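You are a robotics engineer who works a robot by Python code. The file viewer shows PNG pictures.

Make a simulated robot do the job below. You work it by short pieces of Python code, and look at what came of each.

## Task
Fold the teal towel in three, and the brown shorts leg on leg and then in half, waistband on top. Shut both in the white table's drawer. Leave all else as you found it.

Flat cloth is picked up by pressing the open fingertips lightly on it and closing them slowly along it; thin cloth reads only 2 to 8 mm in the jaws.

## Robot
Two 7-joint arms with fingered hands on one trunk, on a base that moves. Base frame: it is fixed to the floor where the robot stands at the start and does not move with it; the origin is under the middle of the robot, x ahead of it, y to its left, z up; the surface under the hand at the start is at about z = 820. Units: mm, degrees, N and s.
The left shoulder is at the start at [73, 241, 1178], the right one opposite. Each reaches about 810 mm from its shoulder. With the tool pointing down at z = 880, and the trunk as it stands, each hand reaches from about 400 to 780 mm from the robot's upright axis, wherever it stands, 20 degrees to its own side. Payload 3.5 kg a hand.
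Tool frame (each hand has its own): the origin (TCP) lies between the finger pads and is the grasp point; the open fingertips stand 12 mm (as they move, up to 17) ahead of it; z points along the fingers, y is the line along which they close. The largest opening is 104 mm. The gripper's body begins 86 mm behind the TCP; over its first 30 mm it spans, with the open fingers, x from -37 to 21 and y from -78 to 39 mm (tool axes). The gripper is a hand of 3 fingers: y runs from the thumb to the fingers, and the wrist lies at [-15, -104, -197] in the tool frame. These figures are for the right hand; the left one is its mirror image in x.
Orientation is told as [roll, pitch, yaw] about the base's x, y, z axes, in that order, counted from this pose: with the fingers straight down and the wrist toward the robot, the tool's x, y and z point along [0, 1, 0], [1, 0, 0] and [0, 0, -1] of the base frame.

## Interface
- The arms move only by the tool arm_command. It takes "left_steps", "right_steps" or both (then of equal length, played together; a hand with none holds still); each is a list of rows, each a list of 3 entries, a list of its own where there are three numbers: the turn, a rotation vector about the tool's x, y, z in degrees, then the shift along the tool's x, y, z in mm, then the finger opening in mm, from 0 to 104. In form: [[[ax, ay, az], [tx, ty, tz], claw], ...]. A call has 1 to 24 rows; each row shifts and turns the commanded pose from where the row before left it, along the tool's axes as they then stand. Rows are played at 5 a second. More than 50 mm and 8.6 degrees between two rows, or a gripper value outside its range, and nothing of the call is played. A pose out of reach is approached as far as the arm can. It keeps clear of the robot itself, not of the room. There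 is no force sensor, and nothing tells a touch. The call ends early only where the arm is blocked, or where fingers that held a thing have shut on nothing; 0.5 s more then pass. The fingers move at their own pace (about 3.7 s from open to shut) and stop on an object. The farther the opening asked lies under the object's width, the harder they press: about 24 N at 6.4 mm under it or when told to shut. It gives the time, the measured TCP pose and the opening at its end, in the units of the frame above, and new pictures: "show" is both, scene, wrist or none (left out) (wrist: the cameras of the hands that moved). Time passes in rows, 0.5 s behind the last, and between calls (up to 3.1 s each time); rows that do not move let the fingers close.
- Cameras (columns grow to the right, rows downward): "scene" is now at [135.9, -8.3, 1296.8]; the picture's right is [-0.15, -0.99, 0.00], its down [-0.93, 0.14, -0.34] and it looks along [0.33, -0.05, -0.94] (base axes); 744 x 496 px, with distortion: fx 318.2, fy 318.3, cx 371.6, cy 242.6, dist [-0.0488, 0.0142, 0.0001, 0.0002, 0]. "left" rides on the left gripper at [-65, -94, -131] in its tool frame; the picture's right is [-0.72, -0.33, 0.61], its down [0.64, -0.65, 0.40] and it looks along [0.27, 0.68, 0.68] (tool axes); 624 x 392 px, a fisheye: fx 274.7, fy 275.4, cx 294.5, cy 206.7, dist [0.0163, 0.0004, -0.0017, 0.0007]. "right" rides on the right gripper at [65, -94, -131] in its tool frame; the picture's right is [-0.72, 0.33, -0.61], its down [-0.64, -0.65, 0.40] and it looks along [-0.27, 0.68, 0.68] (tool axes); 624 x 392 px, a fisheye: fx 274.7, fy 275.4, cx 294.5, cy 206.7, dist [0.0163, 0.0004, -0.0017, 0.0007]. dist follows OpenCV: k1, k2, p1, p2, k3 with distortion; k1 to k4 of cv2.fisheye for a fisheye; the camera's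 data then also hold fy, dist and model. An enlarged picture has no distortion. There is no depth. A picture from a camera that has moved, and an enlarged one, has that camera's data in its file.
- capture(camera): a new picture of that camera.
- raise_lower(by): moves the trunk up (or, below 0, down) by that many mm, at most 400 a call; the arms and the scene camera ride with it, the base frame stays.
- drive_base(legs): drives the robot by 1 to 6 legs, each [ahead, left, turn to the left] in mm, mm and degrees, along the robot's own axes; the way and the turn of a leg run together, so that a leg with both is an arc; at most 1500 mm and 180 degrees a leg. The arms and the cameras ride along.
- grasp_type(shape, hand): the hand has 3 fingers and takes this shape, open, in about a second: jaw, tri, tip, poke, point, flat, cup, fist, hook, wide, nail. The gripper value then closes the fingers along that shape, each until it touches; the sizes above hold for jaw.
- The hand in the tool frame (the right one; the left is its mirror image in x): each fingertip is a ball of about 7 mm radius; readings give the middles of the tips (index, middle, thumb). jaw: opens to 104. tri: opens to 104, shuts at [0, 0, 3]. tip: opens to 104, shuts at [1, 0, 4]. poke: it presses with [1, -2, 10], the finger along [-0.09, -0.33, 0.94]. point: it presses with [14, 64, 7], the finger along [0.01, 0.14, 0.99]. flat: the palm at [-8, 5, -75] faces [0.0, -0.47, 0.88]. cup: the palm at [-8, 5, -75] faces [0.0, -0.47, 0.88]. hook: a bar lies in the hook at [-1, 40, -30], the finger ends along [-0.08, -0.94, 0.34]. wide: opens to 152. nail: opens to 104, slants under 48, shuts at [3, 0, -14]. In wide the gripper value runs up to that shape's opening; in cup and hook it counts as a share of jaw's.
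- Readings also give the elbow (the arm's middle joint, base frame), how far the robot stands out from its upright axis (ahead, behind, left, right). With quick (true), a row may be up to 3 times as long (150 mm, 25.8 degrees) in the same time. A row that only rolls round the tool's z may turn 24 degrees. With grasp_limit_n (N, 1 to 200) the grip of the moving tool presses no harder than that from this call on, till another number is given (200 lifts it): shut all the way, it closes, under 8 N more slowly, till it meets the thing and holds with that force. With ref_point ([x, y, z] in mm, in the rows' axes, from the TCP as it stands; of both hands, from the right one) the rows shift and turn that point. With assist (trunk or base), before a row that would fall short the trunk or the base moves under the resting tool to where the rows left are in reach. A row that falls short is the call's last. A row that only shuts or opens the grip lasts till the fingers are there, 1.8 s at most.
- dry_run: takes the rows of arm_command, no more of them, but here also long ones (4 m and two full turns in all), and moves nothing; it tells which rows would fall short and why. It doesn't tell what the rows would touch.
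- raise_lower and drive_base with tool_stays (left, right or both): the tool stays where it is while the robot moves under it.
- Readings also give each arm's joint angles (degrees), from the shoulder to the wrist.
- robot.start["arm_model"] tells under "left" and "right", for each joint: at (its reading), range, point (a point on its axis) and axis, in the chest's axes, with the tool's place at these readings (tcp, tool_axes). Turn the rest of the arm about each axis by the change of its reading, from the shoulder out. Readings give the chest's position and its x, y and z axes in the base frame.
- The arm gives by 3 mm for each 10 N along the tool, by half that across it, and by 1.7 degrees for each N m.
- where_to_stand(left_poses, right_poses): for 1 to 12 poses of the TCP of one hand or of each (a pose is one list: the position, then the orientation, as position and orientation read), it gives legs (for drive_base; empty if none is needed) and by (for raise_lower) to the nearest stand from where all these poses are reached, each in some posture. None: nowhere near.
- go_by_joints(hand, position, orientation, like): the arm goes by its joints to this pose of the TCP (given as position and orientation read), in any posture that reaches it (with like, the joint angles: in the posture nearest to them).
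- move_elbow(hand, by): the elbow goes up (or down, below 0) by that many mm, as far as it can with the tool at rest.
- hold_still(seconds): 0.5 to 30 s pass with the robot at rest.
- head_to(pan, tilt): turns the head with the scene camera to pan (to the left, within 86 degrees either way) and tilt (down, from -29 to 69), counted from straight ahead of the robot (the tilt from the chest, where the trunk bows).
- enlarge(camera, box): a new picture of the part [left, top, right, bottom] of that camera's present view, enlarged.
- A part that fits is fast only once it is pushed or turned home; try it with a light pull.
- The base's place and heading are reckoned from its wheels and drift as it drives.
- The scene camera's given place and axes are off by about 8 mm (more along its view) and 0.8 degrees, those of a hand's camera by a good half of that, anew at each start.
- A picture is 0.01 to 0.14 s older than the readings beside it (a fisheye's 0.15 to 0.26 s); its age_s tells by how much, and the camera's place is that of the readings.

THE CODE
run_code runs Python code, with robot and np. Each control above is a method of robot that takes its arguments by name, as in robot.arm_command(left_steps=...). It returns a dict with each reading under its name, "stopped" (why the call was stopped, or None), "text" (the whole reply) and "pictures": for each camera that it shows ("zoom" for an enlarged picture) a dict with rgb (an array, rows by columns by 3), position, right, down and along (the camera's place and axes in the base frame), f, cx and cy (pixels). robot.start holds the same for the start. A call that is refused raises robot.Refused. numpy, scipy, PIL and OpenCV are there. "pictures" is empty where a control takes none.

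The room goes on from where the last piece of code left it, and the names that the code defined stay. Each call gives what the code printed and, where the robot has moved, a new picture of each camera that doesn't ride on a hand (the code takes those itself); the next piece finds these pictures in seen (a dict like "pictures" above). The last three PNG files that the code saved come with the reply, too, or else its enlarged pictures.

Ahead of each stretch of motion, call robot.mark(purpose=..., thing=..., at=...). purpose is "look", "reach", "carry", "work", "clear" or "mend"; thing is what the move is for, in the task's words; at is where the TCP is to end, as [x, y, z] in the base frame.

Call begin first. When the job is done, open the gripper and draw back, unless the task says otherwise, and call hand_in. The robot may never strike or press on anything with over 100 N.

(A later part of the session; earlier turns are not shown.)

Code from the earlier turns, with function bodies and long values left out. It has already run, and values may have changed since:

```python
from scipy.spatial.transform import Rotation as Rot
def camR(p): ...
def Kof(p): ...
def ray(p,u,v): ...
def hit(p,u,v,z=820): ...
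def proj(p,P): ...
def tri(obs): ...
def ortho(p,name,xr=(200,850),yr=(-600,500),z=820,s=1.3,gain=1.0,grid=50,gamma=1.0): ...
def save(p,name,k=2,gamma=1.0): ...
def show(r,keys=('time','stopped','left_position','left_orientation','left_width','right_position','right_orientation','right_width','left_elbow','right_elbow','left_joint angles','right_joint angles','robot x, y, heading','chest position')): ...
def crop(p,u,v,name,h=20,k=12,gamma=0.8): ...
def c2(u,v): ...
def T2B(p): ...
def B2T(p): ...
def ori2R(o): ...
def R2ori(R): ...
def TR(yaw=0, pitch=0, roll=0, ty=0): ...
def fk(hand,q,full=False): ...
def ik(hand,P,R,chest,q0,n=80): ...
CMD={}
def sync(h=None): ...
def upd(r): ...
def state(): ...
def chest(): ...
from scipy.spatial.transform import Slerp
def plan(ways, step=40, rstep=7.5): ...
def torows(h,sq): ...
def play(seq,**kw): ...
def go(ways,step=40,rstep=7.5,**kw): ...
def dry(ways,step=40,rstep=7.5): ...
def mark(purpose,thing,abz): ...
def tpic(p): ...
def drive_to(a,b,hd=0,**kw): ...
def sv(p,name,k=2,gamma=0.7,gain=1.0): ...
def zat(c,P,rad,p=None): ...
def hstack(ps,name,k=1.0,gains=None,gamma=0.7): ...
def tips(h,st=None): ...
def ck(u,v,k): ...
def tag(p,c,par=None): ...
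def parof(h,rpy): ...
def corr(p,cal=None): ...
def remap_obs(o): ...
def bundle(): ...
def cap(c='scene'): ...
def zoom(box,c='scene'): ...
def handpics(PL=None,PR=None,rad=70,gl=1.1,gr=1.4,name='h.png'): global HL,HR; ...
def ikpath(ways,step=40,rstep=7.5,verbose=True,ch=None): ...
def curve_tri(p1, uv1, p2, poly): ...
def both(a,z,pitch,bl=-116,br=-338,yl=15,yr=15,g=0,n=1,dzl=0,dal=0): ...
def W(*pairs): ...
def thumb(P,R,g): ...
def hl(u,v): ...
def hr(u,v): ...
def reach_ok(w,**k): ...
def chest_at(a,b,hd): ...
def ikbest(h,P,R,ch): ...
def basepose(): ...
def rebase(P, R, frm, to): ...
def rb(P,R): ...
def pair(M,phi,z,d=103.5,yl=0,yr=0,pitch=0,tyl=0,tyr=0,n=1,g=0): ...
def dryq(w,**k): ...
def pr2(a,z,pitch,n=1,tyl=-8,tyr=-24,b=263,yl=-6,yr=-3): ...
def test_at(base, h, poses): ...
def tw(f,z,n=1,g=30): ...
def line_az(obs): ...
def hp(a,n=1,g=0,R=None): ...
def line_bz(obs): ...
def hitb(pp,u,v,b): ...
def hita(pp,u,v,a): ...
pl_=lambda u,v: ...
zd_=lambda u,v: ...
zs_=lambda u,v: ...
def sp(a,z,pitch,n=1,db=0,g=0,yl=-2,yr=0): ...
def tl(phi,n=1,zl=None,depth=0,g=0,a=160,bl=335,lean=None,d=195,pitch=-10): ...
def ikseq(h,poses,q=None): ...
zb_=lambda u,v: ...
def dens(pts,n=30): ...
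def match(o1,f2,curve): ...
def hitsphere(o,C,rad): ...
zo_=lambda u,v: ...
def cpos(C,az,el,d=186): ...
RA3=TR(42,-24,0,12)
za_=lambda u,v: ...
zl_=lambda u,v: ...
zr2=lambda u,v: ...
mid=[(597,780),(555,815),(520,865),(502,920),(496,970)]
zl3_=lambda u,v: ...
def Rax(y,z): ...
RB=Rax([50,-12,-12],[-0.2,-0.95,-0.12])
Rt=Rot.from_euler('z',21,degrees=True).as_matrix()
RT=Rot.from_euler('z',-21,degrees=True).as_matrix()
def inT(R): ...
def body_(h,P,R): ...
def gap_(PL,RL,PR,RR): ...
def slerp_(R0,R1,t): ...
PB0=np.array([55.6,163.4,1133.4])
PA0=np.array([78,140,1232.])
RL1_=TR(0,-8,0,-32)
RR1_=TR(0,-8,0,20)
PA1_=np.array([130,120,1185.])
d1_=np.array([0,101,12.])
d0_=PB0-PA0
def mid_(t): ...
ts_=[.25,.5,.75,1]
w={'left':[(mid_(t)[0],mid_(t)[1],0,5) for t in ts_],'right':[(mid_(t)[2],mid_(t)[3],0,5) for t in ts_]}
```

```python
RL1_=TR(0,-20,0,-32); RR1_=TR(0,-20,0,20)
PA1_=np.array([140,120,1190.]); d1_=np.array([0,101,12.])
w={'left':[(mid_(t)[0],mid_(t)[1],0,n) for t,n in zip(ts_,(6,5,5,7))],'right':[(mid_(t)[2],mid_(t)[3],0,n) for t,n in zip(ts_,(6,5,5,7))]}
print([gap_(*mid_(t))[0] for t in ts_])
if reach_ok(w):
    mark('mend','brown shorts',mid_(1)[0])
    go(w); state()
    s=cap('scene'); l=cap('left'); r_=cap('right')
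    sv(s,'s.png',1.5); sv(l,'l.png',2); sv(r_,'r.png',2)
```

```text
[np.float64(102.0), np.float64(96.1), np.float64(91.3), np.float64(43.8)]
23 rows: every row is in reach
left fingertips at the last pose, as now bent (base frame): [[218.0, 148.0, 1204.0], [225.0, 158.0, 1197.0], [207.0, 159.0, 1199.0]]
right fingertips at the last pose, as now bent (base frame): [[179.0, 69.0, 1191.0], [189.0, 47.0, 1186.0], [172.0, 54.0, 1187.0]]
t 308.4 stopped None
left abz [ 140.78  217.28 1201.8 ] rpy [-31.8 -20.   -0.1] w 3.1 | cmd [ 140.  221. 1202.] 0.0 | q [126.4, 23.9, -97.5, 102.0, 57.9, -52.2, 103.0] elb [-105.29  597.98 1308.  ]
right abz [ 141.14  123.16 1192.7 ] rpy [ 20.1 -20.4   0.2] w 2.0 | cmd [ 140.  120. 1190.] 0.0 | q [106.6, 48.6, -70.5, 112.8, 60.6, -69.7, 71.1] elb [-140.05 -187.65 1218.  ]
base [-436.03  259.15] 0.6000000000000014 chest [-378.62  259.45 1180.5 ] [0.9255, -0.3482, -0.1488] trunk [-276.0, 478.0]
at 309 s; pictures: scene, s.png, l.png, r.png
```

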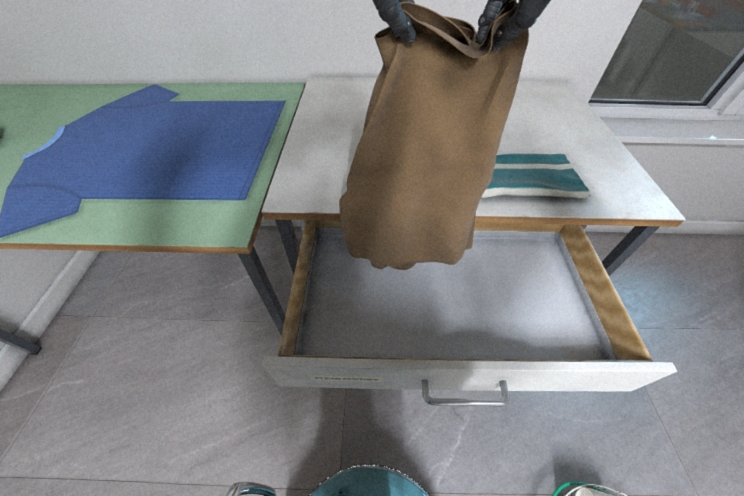

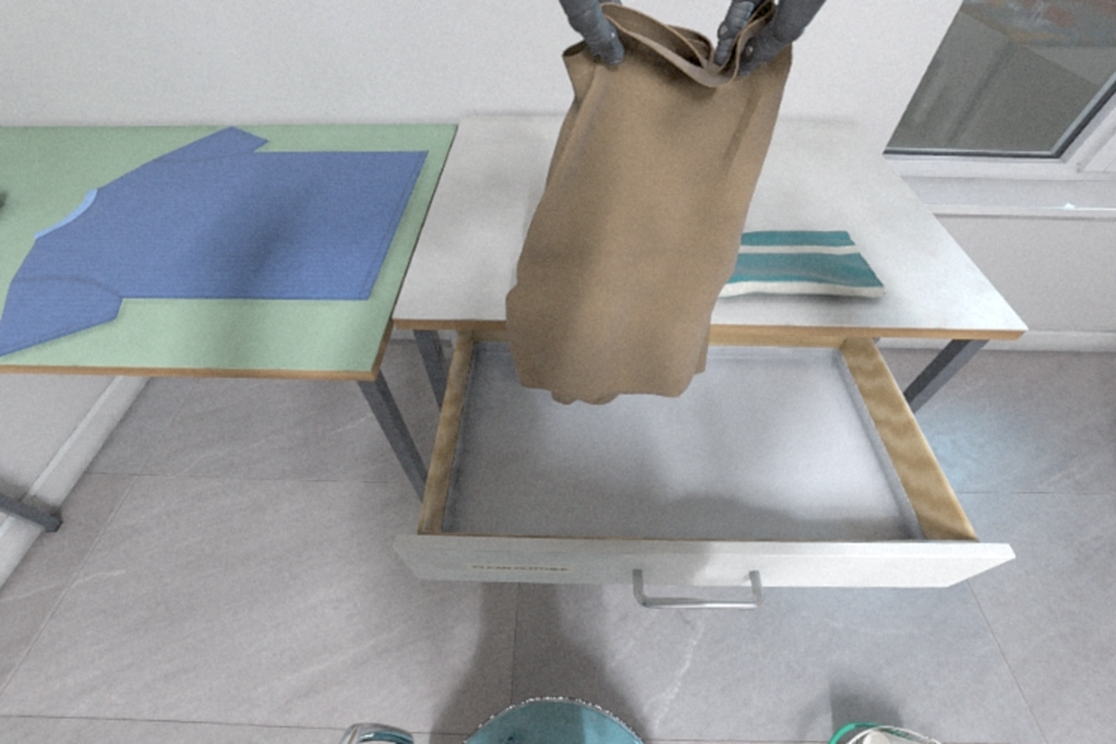

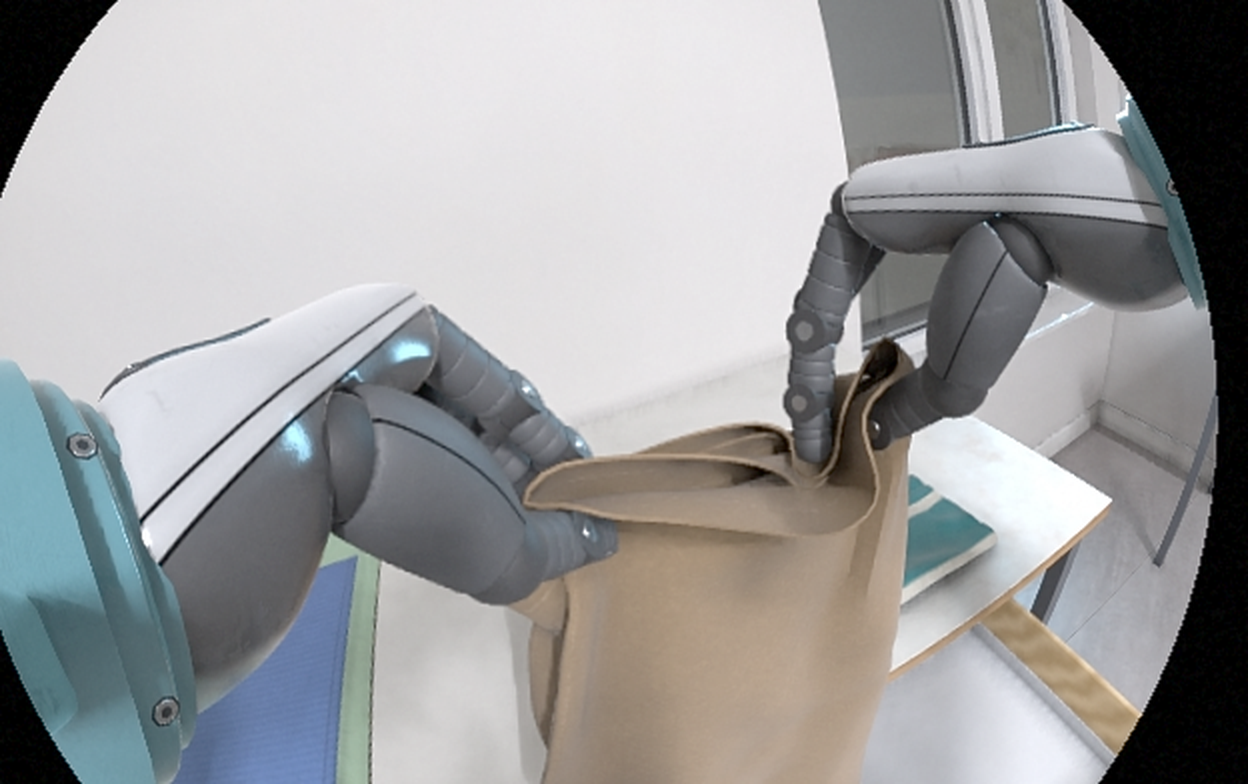

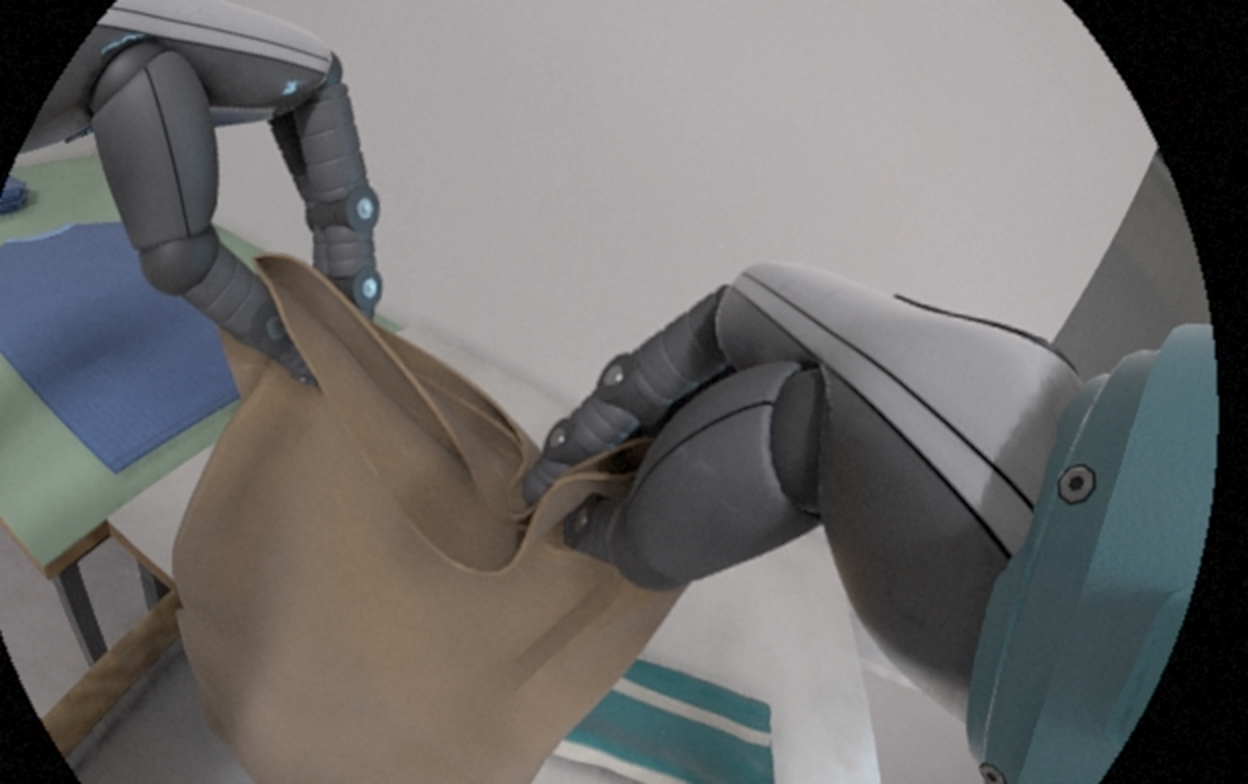

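```python
z1=zoom([310,140,510,290],'scene'); sv(z1,'z1.png',1.3,0.8)
z2=zoom([350,0,550,110],'scene'); sv(z2,'z2.png',1.3,0.8)
s=cap('scene')
for uv in [(341,200),(348,255),(395,268),(455,264),(472,246),(375,37),(527,35)]:
    print(uv,[hita(s,uv[0],uv[1],a) for a in (120,160)])
print(B2T(s['position']))
```

```text
(341, 200) [array([120.  , 312.74, 954.16]), array([160. , 318.2, 917. ])]
(348, 255) [array([120.  , 309.26, 801.04]), array([160.  , 314.36, 748.44])]
(395, 268) [array([120.  , 209.83, 755.91]), array([160.  , 204.91, 698.76])]
(455, 264) [array([120.  ,  82.75, 772.33]), array([160.  ,  65.01, 716.83])]
(472, 246) [array([120.  ,  61.42, 833.69]), array([160.  ,  41.52, 784.38])]
(375, 37) [array([ 120.  ,  257.92, 1200.37]), array([ 160.  ,  257.85, 1188.05])]
(527, 35) [array([ 120.  ,   89.75, 1204.91]), array([ 160.  ,   72.71, 1193.04])]
[-350.93  142.37 1322.59]
at 311 s; pictures: z1.png, z2.png
```

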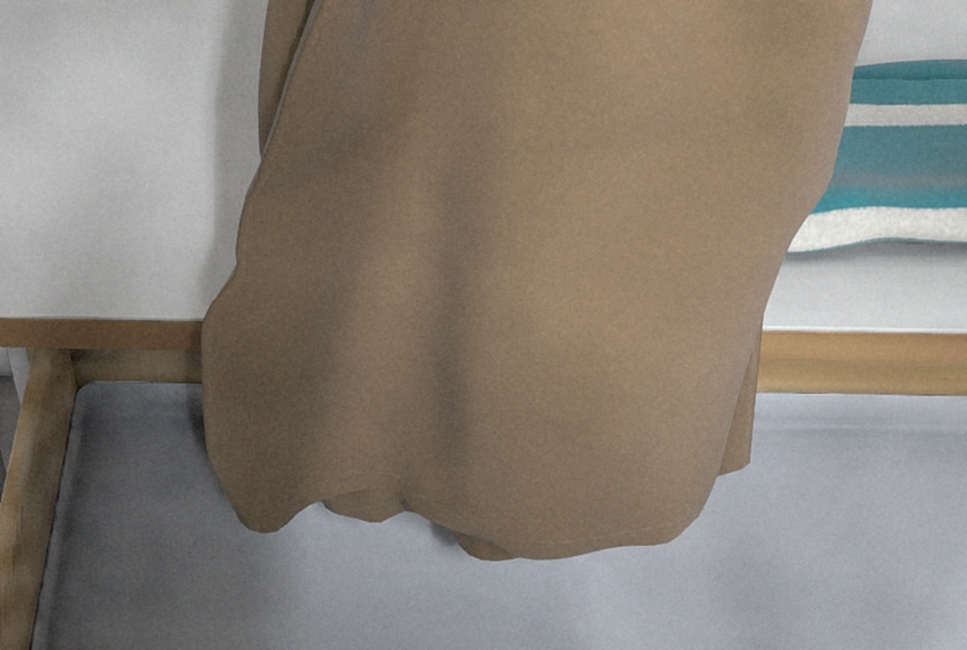

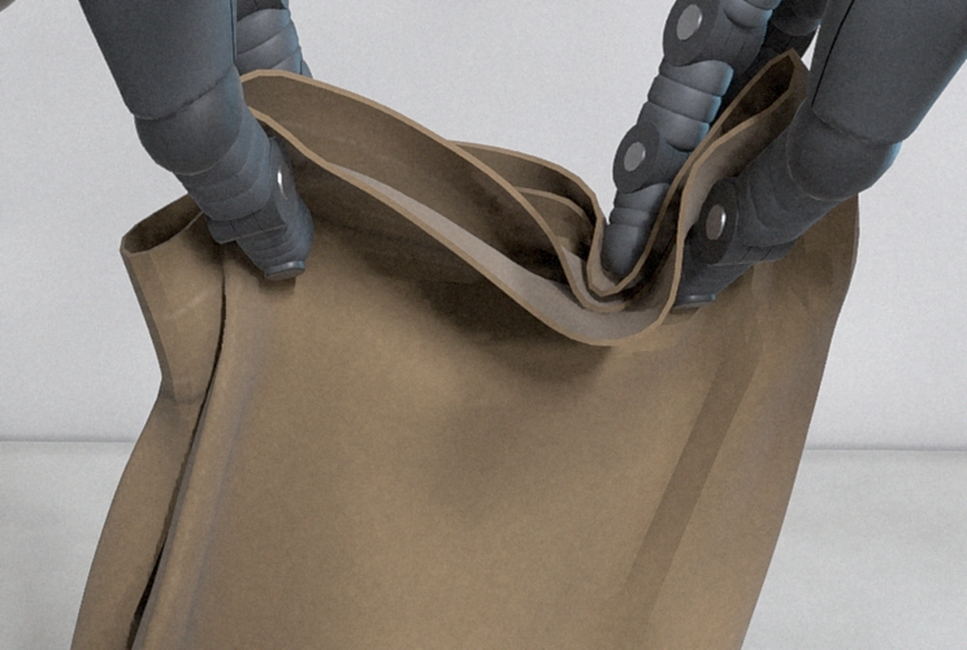

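```python
def pairw(pts):
    L=[];R_=[]
    for a,z,p,n,*o in pts:
        tl_,tr_,dz=(o+[None]*3)[:3] if o else (-30,22,8)
        L.append((np.array([a,bA_+93,z+dz/2]),TR(0,p,0,tl_),0,n)); R_.append((np.array([a,bA_,z-dz/2]),TR(0,p,0,tr_),0,n))
    return {'left':L,'right':R_}
bA_=135
S1a=[(180,1190,-20,3),(200,1178,-20,3),(203,1168,-20,3)]
S1b=[(195,1155,-20,2),(145,1118,-20,4),(60,1035,-20,6)]
S1c=[(-20,945,-20,6)]
S2a=[(10,900,-20,3,-28,24,4),(100,790,-20,6,-28,24,0),(160,715,-20,6,-26,24,0)]
for S in (S1a+S1b,S1a+S1b+S1c,S1a+S1b+S1c+S2a):
    w=pairw(S); ikpath(w)
w=pairw([(a,z,p,max(1,n//2),*o) for a,z,p,n,*o in S1a+S1b+S1c+S2a]); 
try: print(reach_ok(w))
except Exception as e: print(e)
```

```text
left worst 0.3 q [ 109.22   26.46 -105.01  126.81   24.83  -68.01  126.66] elbow [ -82.24  611.52 1222.5 ]
right worst 0.1 q [ 84.58  58.06 -78.4  138.43  29.95 -66.87  93.02] elbow [-176.31 -220.75 1138.84]
left worst 0.3 q [  95.69   21.04 -114.82  136.35    4.83  -84.89  136.38] elbow [ -71.06  586.01 1150.94]
right worst 32.3 q [  80.75   61.4  -102.    142.      2.47  -59.11  109.17] elbow [-196.56 -231.19 1120.11]
left worst 0.3 q [  71.98    5.89 -122.17   62.6   -17.57  -39.18  150.16] elbow [ -96.75  508.64 1028.48]
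right worst 32.3 q [ 60.77  33.9  -98.68  76.36 -30.53 -28.08 135.72] elbow [-148.61 -124.15 1011.04]
23 rows: right hand would fall short: row 12, 13, 14 (row 12: joint 4 at its end (1 is at the shoulder); short by 8.0 mm and 0.0 degrees; another posture of the arm reaches the last pose; with assist the robot looks for a place from which the rows are in reach)
left fingertips at the last pose, as now bent (base frame): [[239.0, 146.0, 717.0], [246.0, 159.0, 710.0], [228.0, 158.0, 712.0]]
right fingertips at the last pose, as now bent (base frame): [[202.0, 76.0, 716.0], [213.0, 54.0, 711.0], [195.0, 60.0, 712.0]]
False
at 311 s; pictures: scene
```

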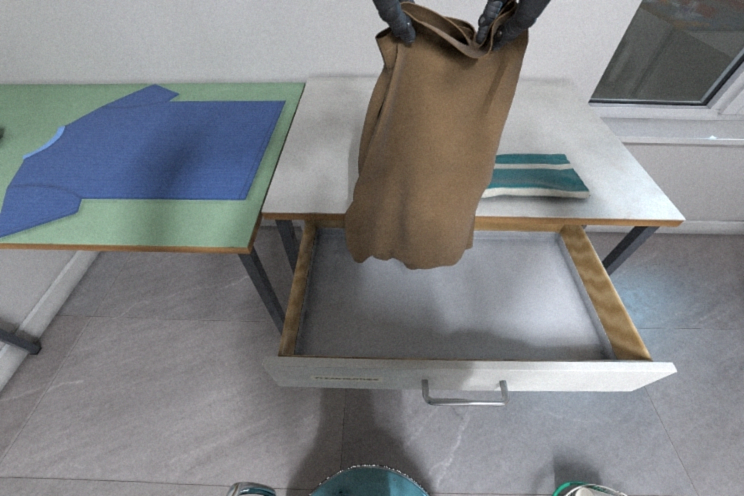

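```python
bA_=148
S1a=[(180,1190,-20,3),(200,1178,-20,3),(203,1168,-20,3)]
S1b=[(195,1155,-20,2),(145,1118,-17,4),(60,1035,-12,6)]
S1c=[(-20,945,-6,6)]
S2a=[(10,900,-8,3,-28,24,4),(100,790,-16,6,-27,24,0),(160,715,-22,6,-26,24,0)]
w=pairw([(a,z,p,max(1,n//2),*o) for a,z,p,n,*o in S1a+S1b+S1c+S2a]); 
print(reach_ok(w)); ikpath(w)
# forearm clearance at the end
for h,i,el in (('left',0,None),('right',1,None)):
    P,R=w[h][-1][:2]; m=1 if h=='right' else -1
    print(h,'wrist',P+inT(R)@np.array([-15*m,-104,-197]),'cam',P+inT(R)@np.array([65*m,-94,-131]))
print([gap_(l[0],l[1],r[0],r[1])[0] for l,r in zip(w['left'],w['right'])])
```

```text
23 rows: right hand would fall short: row 14 (row 14: joint 4 at its end (1 is at the shoulder); short by 7.0 mm and 0.0 degrees; another posture of the arm reaches the last pose; with assist the robot looks for a place from which the rows are in reach)
left fingertips at the last pose, as now bent (base frame): [[243.0, 158.0, 718.0], [250.0, 171.0, 711.0], [233.0, 170.0, 712.0]]
right fingertips at the last pose, as now bent (base frame): [[207.0, 87.0, 716.0], [218.0, 66.0, 711.0], [200.0, 72.0, 712.0]]
False
left worst 0.2 q [  68.91    9.38 -116.97   64.17  -23.11  -39.67  147.67] elbow [-104.78  525.76 1016.91]
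right worst 11.7 q [ 50.99  32.3  -83.56  75.87 -30.62 -26.12 122.77] elbow [-171.69 -116.73  980.32]
left wrist [ -0.29 340.84 834.11] cam [ 18.06 240.01 815.37]
right wrist [ -1.56  54.17 837.25] cam [ 18.11 154.1  815.26]
[np.float64(35.4), np.float64(35.4), np.float64(35.4), np.float64(35.4), np.float64(35.4), np.float64(35.4), np.float64(35.4), np.float64(35.1), np.float64(32.5), np.float64(29.9)]
at 311 s; pictures: scene
```

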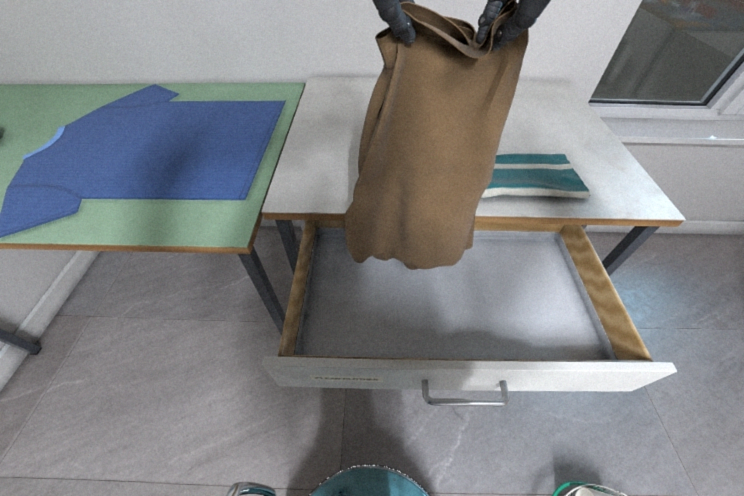

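```python
S1a=[(180,1190,-20,3),(200,1178,-20,3),(204,1170,-20,3)]
S1b=[(195,1156,-20,2),(145,1118,-17,5),(60,1035,-12,8)]
w=pairw(S1a+S1b)
if reach_ok(w):
    mark('work','brown shorts',w['left'][-1][0])
    go(w); state()
    s=cap('scene'); l=cap('left'); r_=cap('right')
    sv(s,'s.png',1.5); sv(l,'l.png',2); sv(r_,'r.png',2)
```

```text
24 rows: every row is in reach
left fingertips at the last pose, as now bent (base frame): [[150.0, 194.0, 1040.0], [156.0, 207.0, 1032.0], [139.0, 206.0, 1037.0]]
right fingertips at the last pose, as now bent (base frame): [[114.0, 123.0, 1032.0], [124.0, 102.0, 1025.0], [107.0, 108.0, 1028.0]]
t 316.1 stopped None
left abz [  60.79  239.28 1039.8 ] rpy [-29.8 -12.3   0.1] w 3.1 | cmd [  60.  241. 1039.] 0.0 | q [111.1, 29.0, -103.9, 124.3, 36.2, -62.1, 122.5] elb [ -90.63  623.97 1235.  ]
right abz [  60.83  147.92 1031.  ] rpy [ 22.  -12.   -0.1] w 2.0 | cmd [  60.  148. 1031.] 0.0 | q [88.5, 53.8, -78.6, 133.4, 41.7, -68.9, 91.1] elb [-158.52 -206.52 1152.  ]
base [-436.03  259.15] 0.6000000000000014 chest [-379.83  259.52 1184.1 ] [0.926, -0.3484, -0.1456] trunk [-276.0, 478.0]
at 316 s; pictures: scene, s.png, l.png, r.png
```

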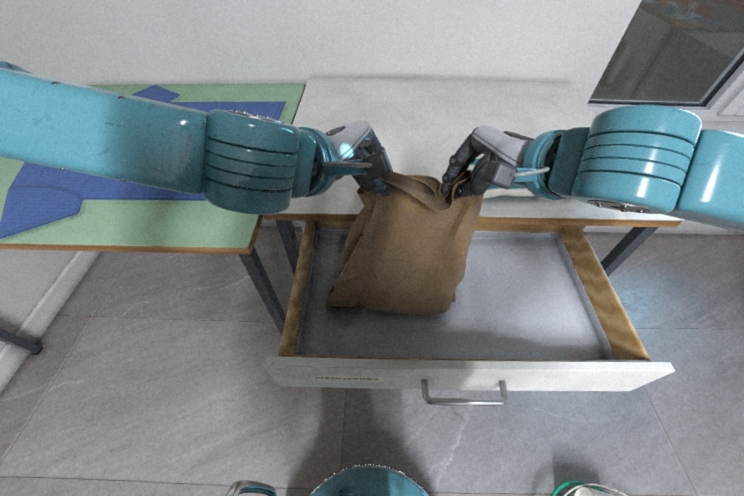

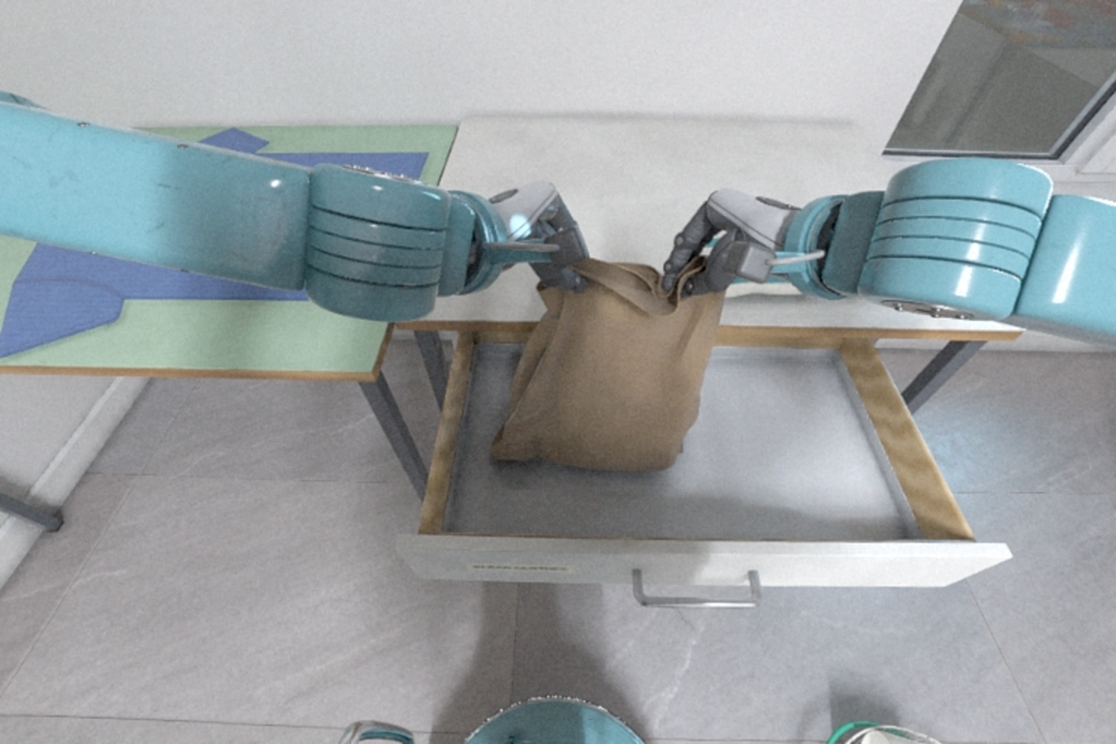

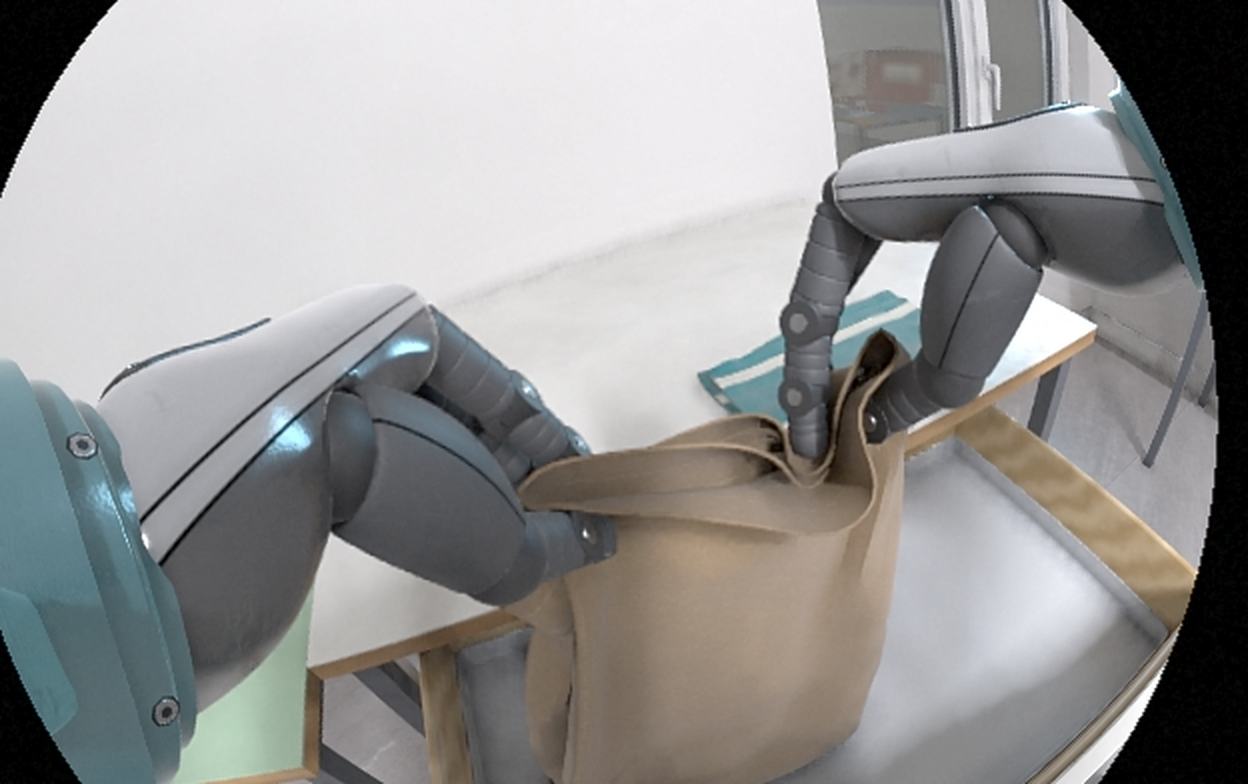

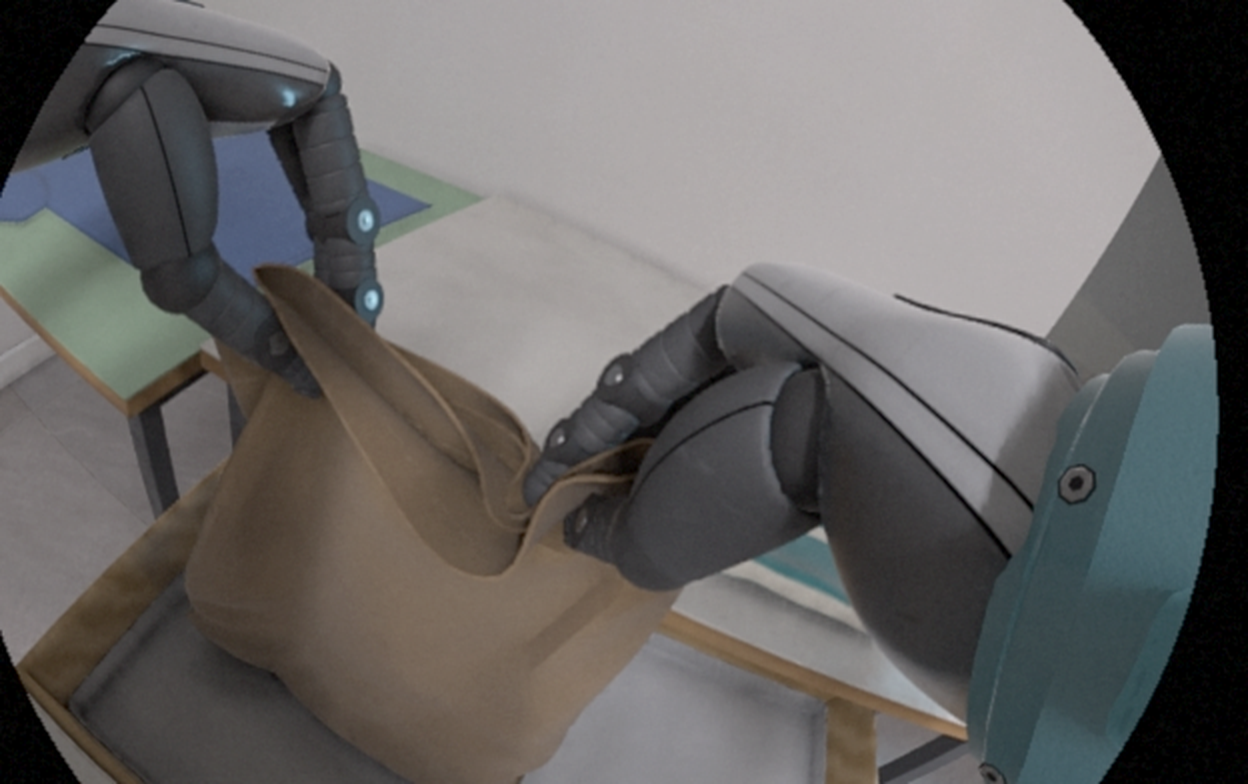

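```python
for uv in [(329,303),(375,311),(440,314)]: print(uv,B2T(hit(s,uv[0],uv[1],700)) if False else hita(s,uv[0],uv[1],60))
for cand in ([(5,975,-8,4),(-18,935,-5,3),(-14,905,-5,3)],[(5,975,-8,4),(-12,935,-5,3),(-10,905,-5,3)],[(10,975,-6,4),(-5,935,-3,3),(-5,905,-3,3)]):
    w=pairw(cand)
    if reach_ok(w):
        mark('work','brown shorts',w['left'][-1][0])
        go(w); state()
        s=cap('scene'); l=cap('left'); r_=cap('right')
        sv(s,'s.png',1.5); sv(l,'l.png',2); sv(r_,'r.png',2)
        break
```

```text
(329, 303) [ 60.   352.92 708.13]
(375, 311) [ 60.   252.2  673.05]
(440, 314) [ 60.   102.62 660.43]
10 rows: every row is in reach
left fingertips at the last pose, as now bent (base frame): [[81.0, 220.0, 909.0], [86.0, 234.0, 901.0], [70.0, 232.0, 908.0]]
right fingertips at the last pose, as now bent (base frame): [[44.0, 150.0, 902.0], [54.0, 129.0, 893.0], [38.0, 134.0, 899.0]]
t 319.5 stopped None
left abz [-13.11 238.97 909.8 ] rpy [-29.8  -5.2   0.1] w 3.1 | cmd [-14. 241. 909.] 0.0 | q [94.8, 26.1, -112.7, 130.2, 17.9, -69.4, 134.1] elb [ -80.23  610.82 1149.  ]
right abz [-13.11 147.71 901.5 ] rpy [22.  -5.   0.2] w 2.0 | cmd [-14. 148. 901.] 0.0 | q [71.6, 56.2, -88.9, 139.9, 20.9, -66.9, 100.8] elb [-185.37 -214.69 1092.  ]
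base [-436.03  259.15] 0.6000000000000014 chest [-379.07  259.49 1181.5 ] [0.9257, -0.3483, -0.1479] trunk [-276.0, 478.0]
at 320 s; pictures: scene, s.png, l.png, r.png
```

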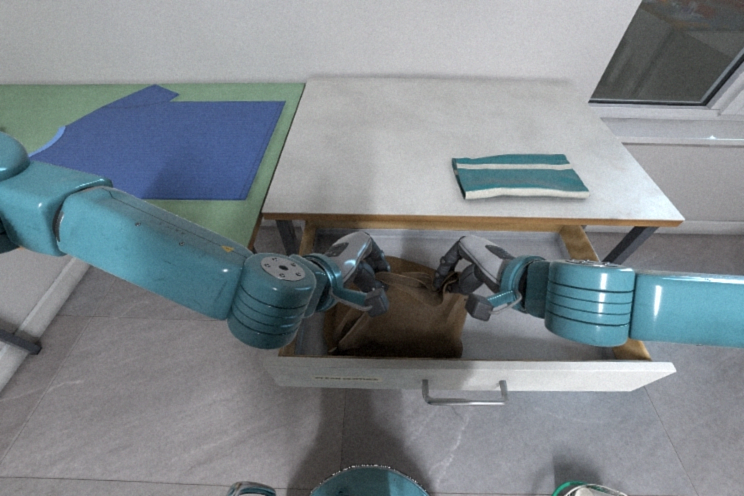

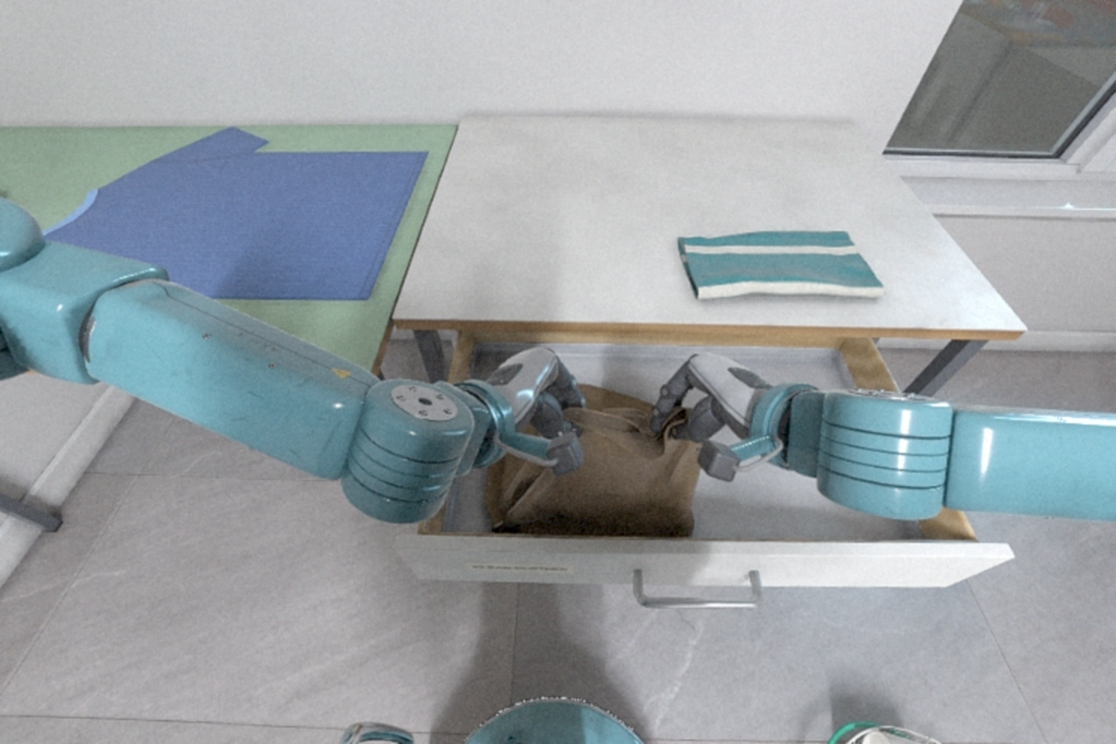

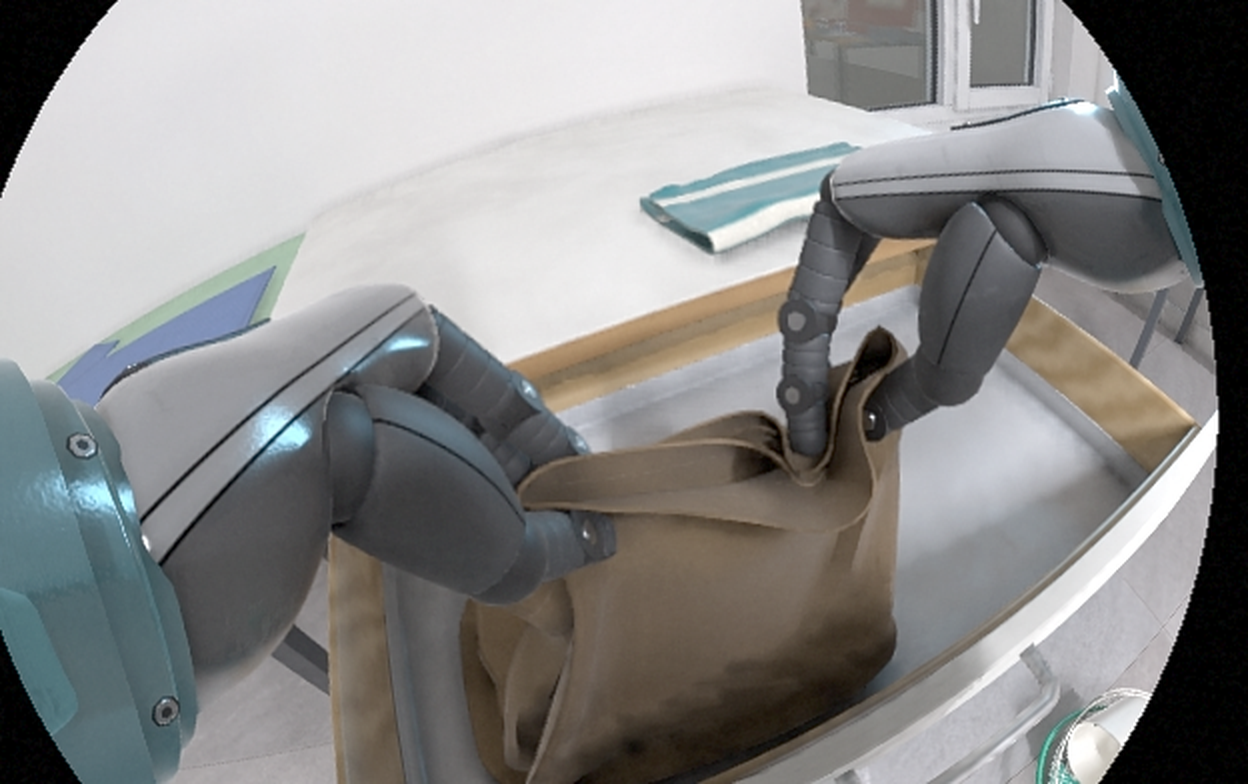

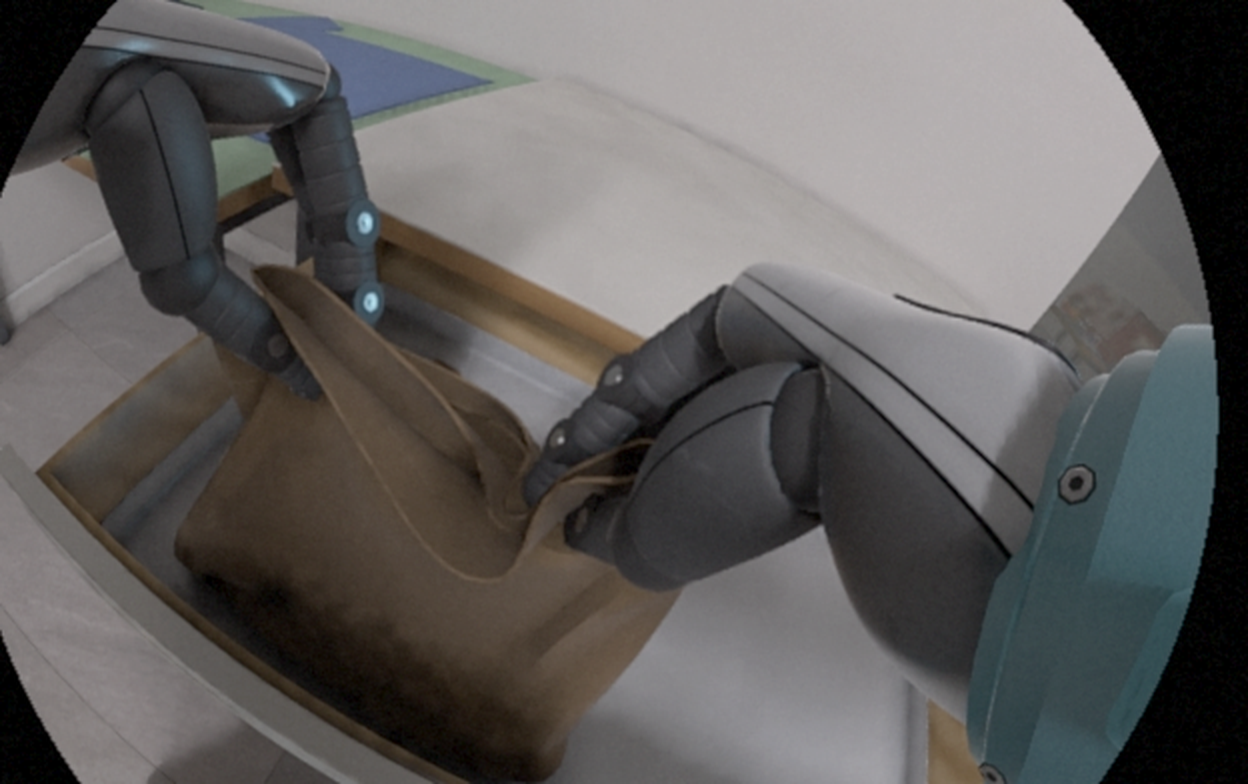

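```python
z1=zoom([300,225,490,370],'scene'); sv(z1,'z1.png',1.3,0.6)
ortho(z1,'o1.png',(-100,280),(40,430),688,2.4,1.2,50,0.7)
zl=zoom([200,190,460,392],'left'); sv(zl,'z2.png',1.3,0.6)
```

```text
at 320 s; pictures: z1.png, o1.png, z2.png
```

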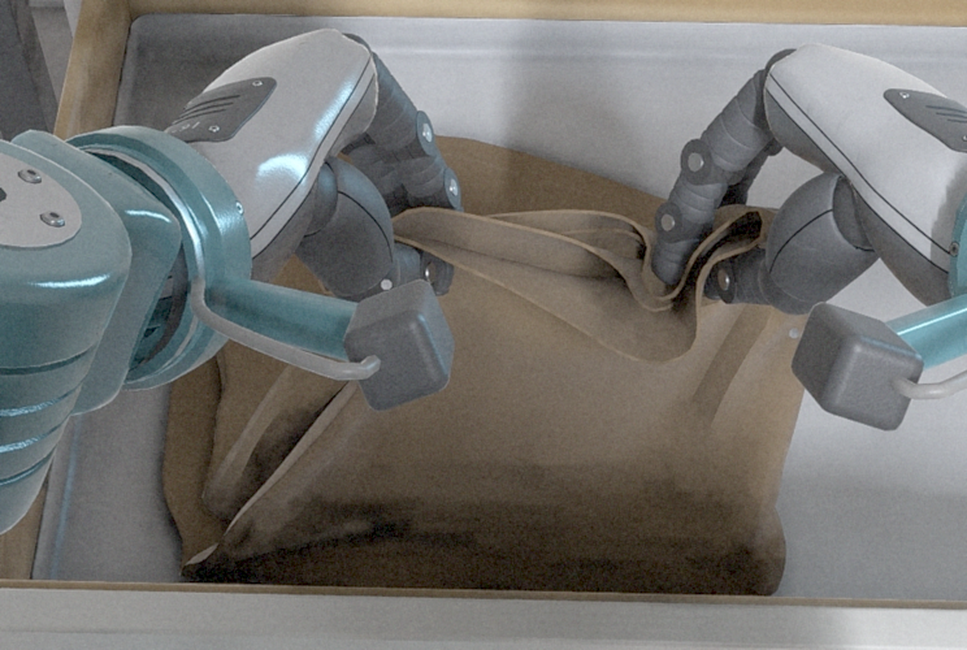

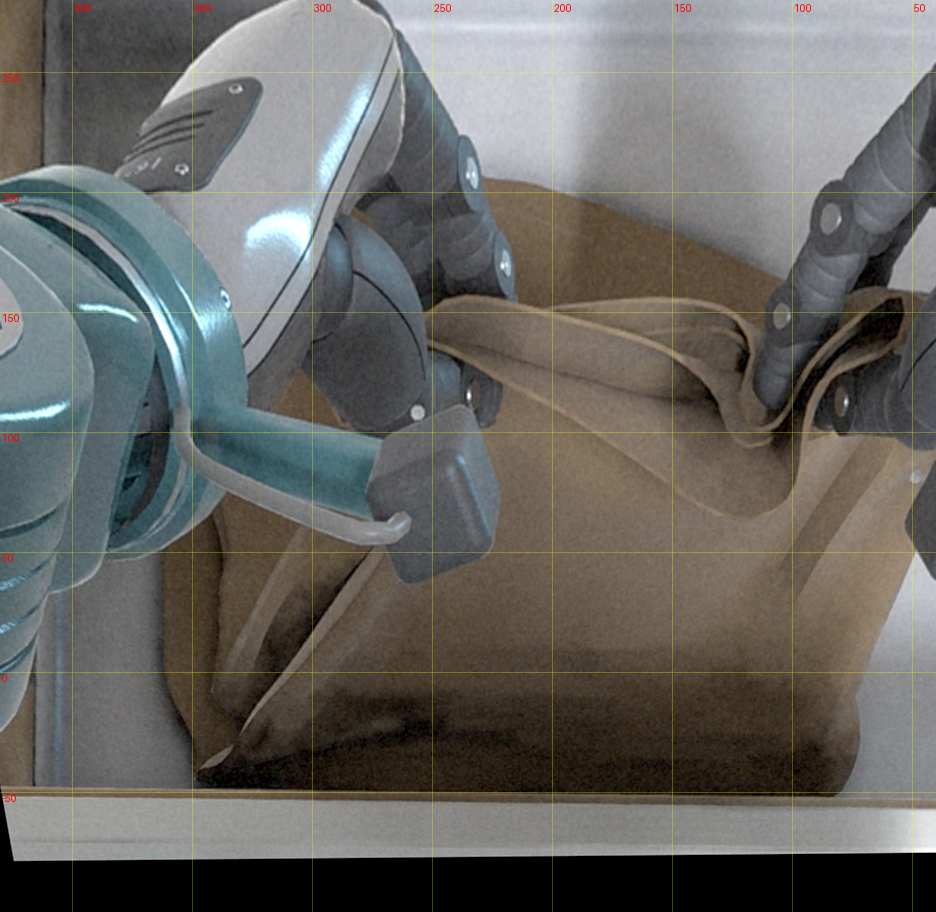

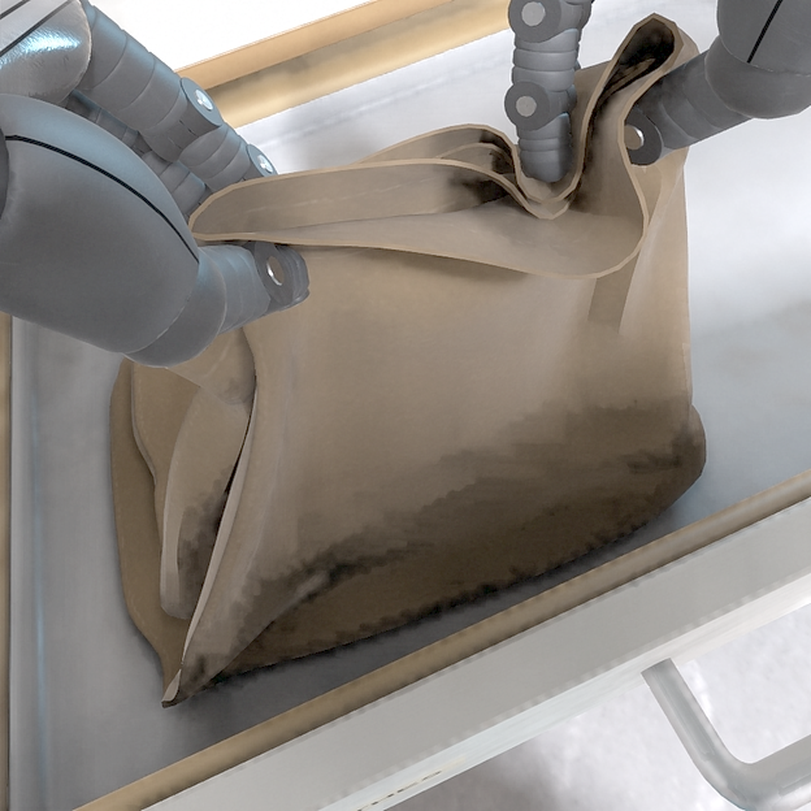

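```python
S2a=[(30,877,-9,3,-29,23,5),(90,825,-14,4,-28,24,2),(136,770,-19,4,-27,24,0),(163,725,-22,4,-26,24,0),(168,712,-22,3,-26,24,0)]
w=pairw(S2a)
if reach_ok(w):
    mark('work','brown shorts',w['left'][-1][0])
    go(w); state()
    s=cap('scene'); l=cap('left'); r_=cap('right')
    z1=zoom([300,215,490,370],'scene'); sv(z1,'z1.png',1.3,0.6)
    sv(l,'l.png',2,0.7); sv(r_,'r.png',2,0.6)
```

```text
18 rows: every row is in reach
left fingertips at the last pose, as now bent (base frame): [[251.0, 155.0, 715.0], [258.0, 168.0, 708.0], [240.0, 167.0, 709.0]]
right fingertips at the last pose, as now bent (base frame): [[213.0, 85.0, 713.0], [225.0, 63.0, 709.0], [208.0, 69.0, 709.0]]
t 324.1 stopped None
left abz [169.9  239.39 713.6 ] rpy [-26.  -22.   -0.2] w 3.1 | cmd [168. 241. 712.] 0.0 | q [64.2, 9.4, -107.7, 59.7, -26.0, -34.8, 141.4] elb [-116.54  524.04 1001.  ]
right abz [169.15 147.3  712.5 ] rpy [ 23.9 -21.9   0.1] w 2.0 | cmd [168. 148. 712.] 0.0 | q [47.7, 30.2, -76.7, 72.2, -29.0, -22.3, 116.2] elb [-177.55 -106.72  970.  ]
base [-436.03  259.15] 0.6000000000000014 chest [-379.33  259.6  1181.8 ] [0.9257, -0.3483, -0.1475] trunk [-276.0, 478.0]
at 324 s; pictures: scene, z1.png, l.png, r.png
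```

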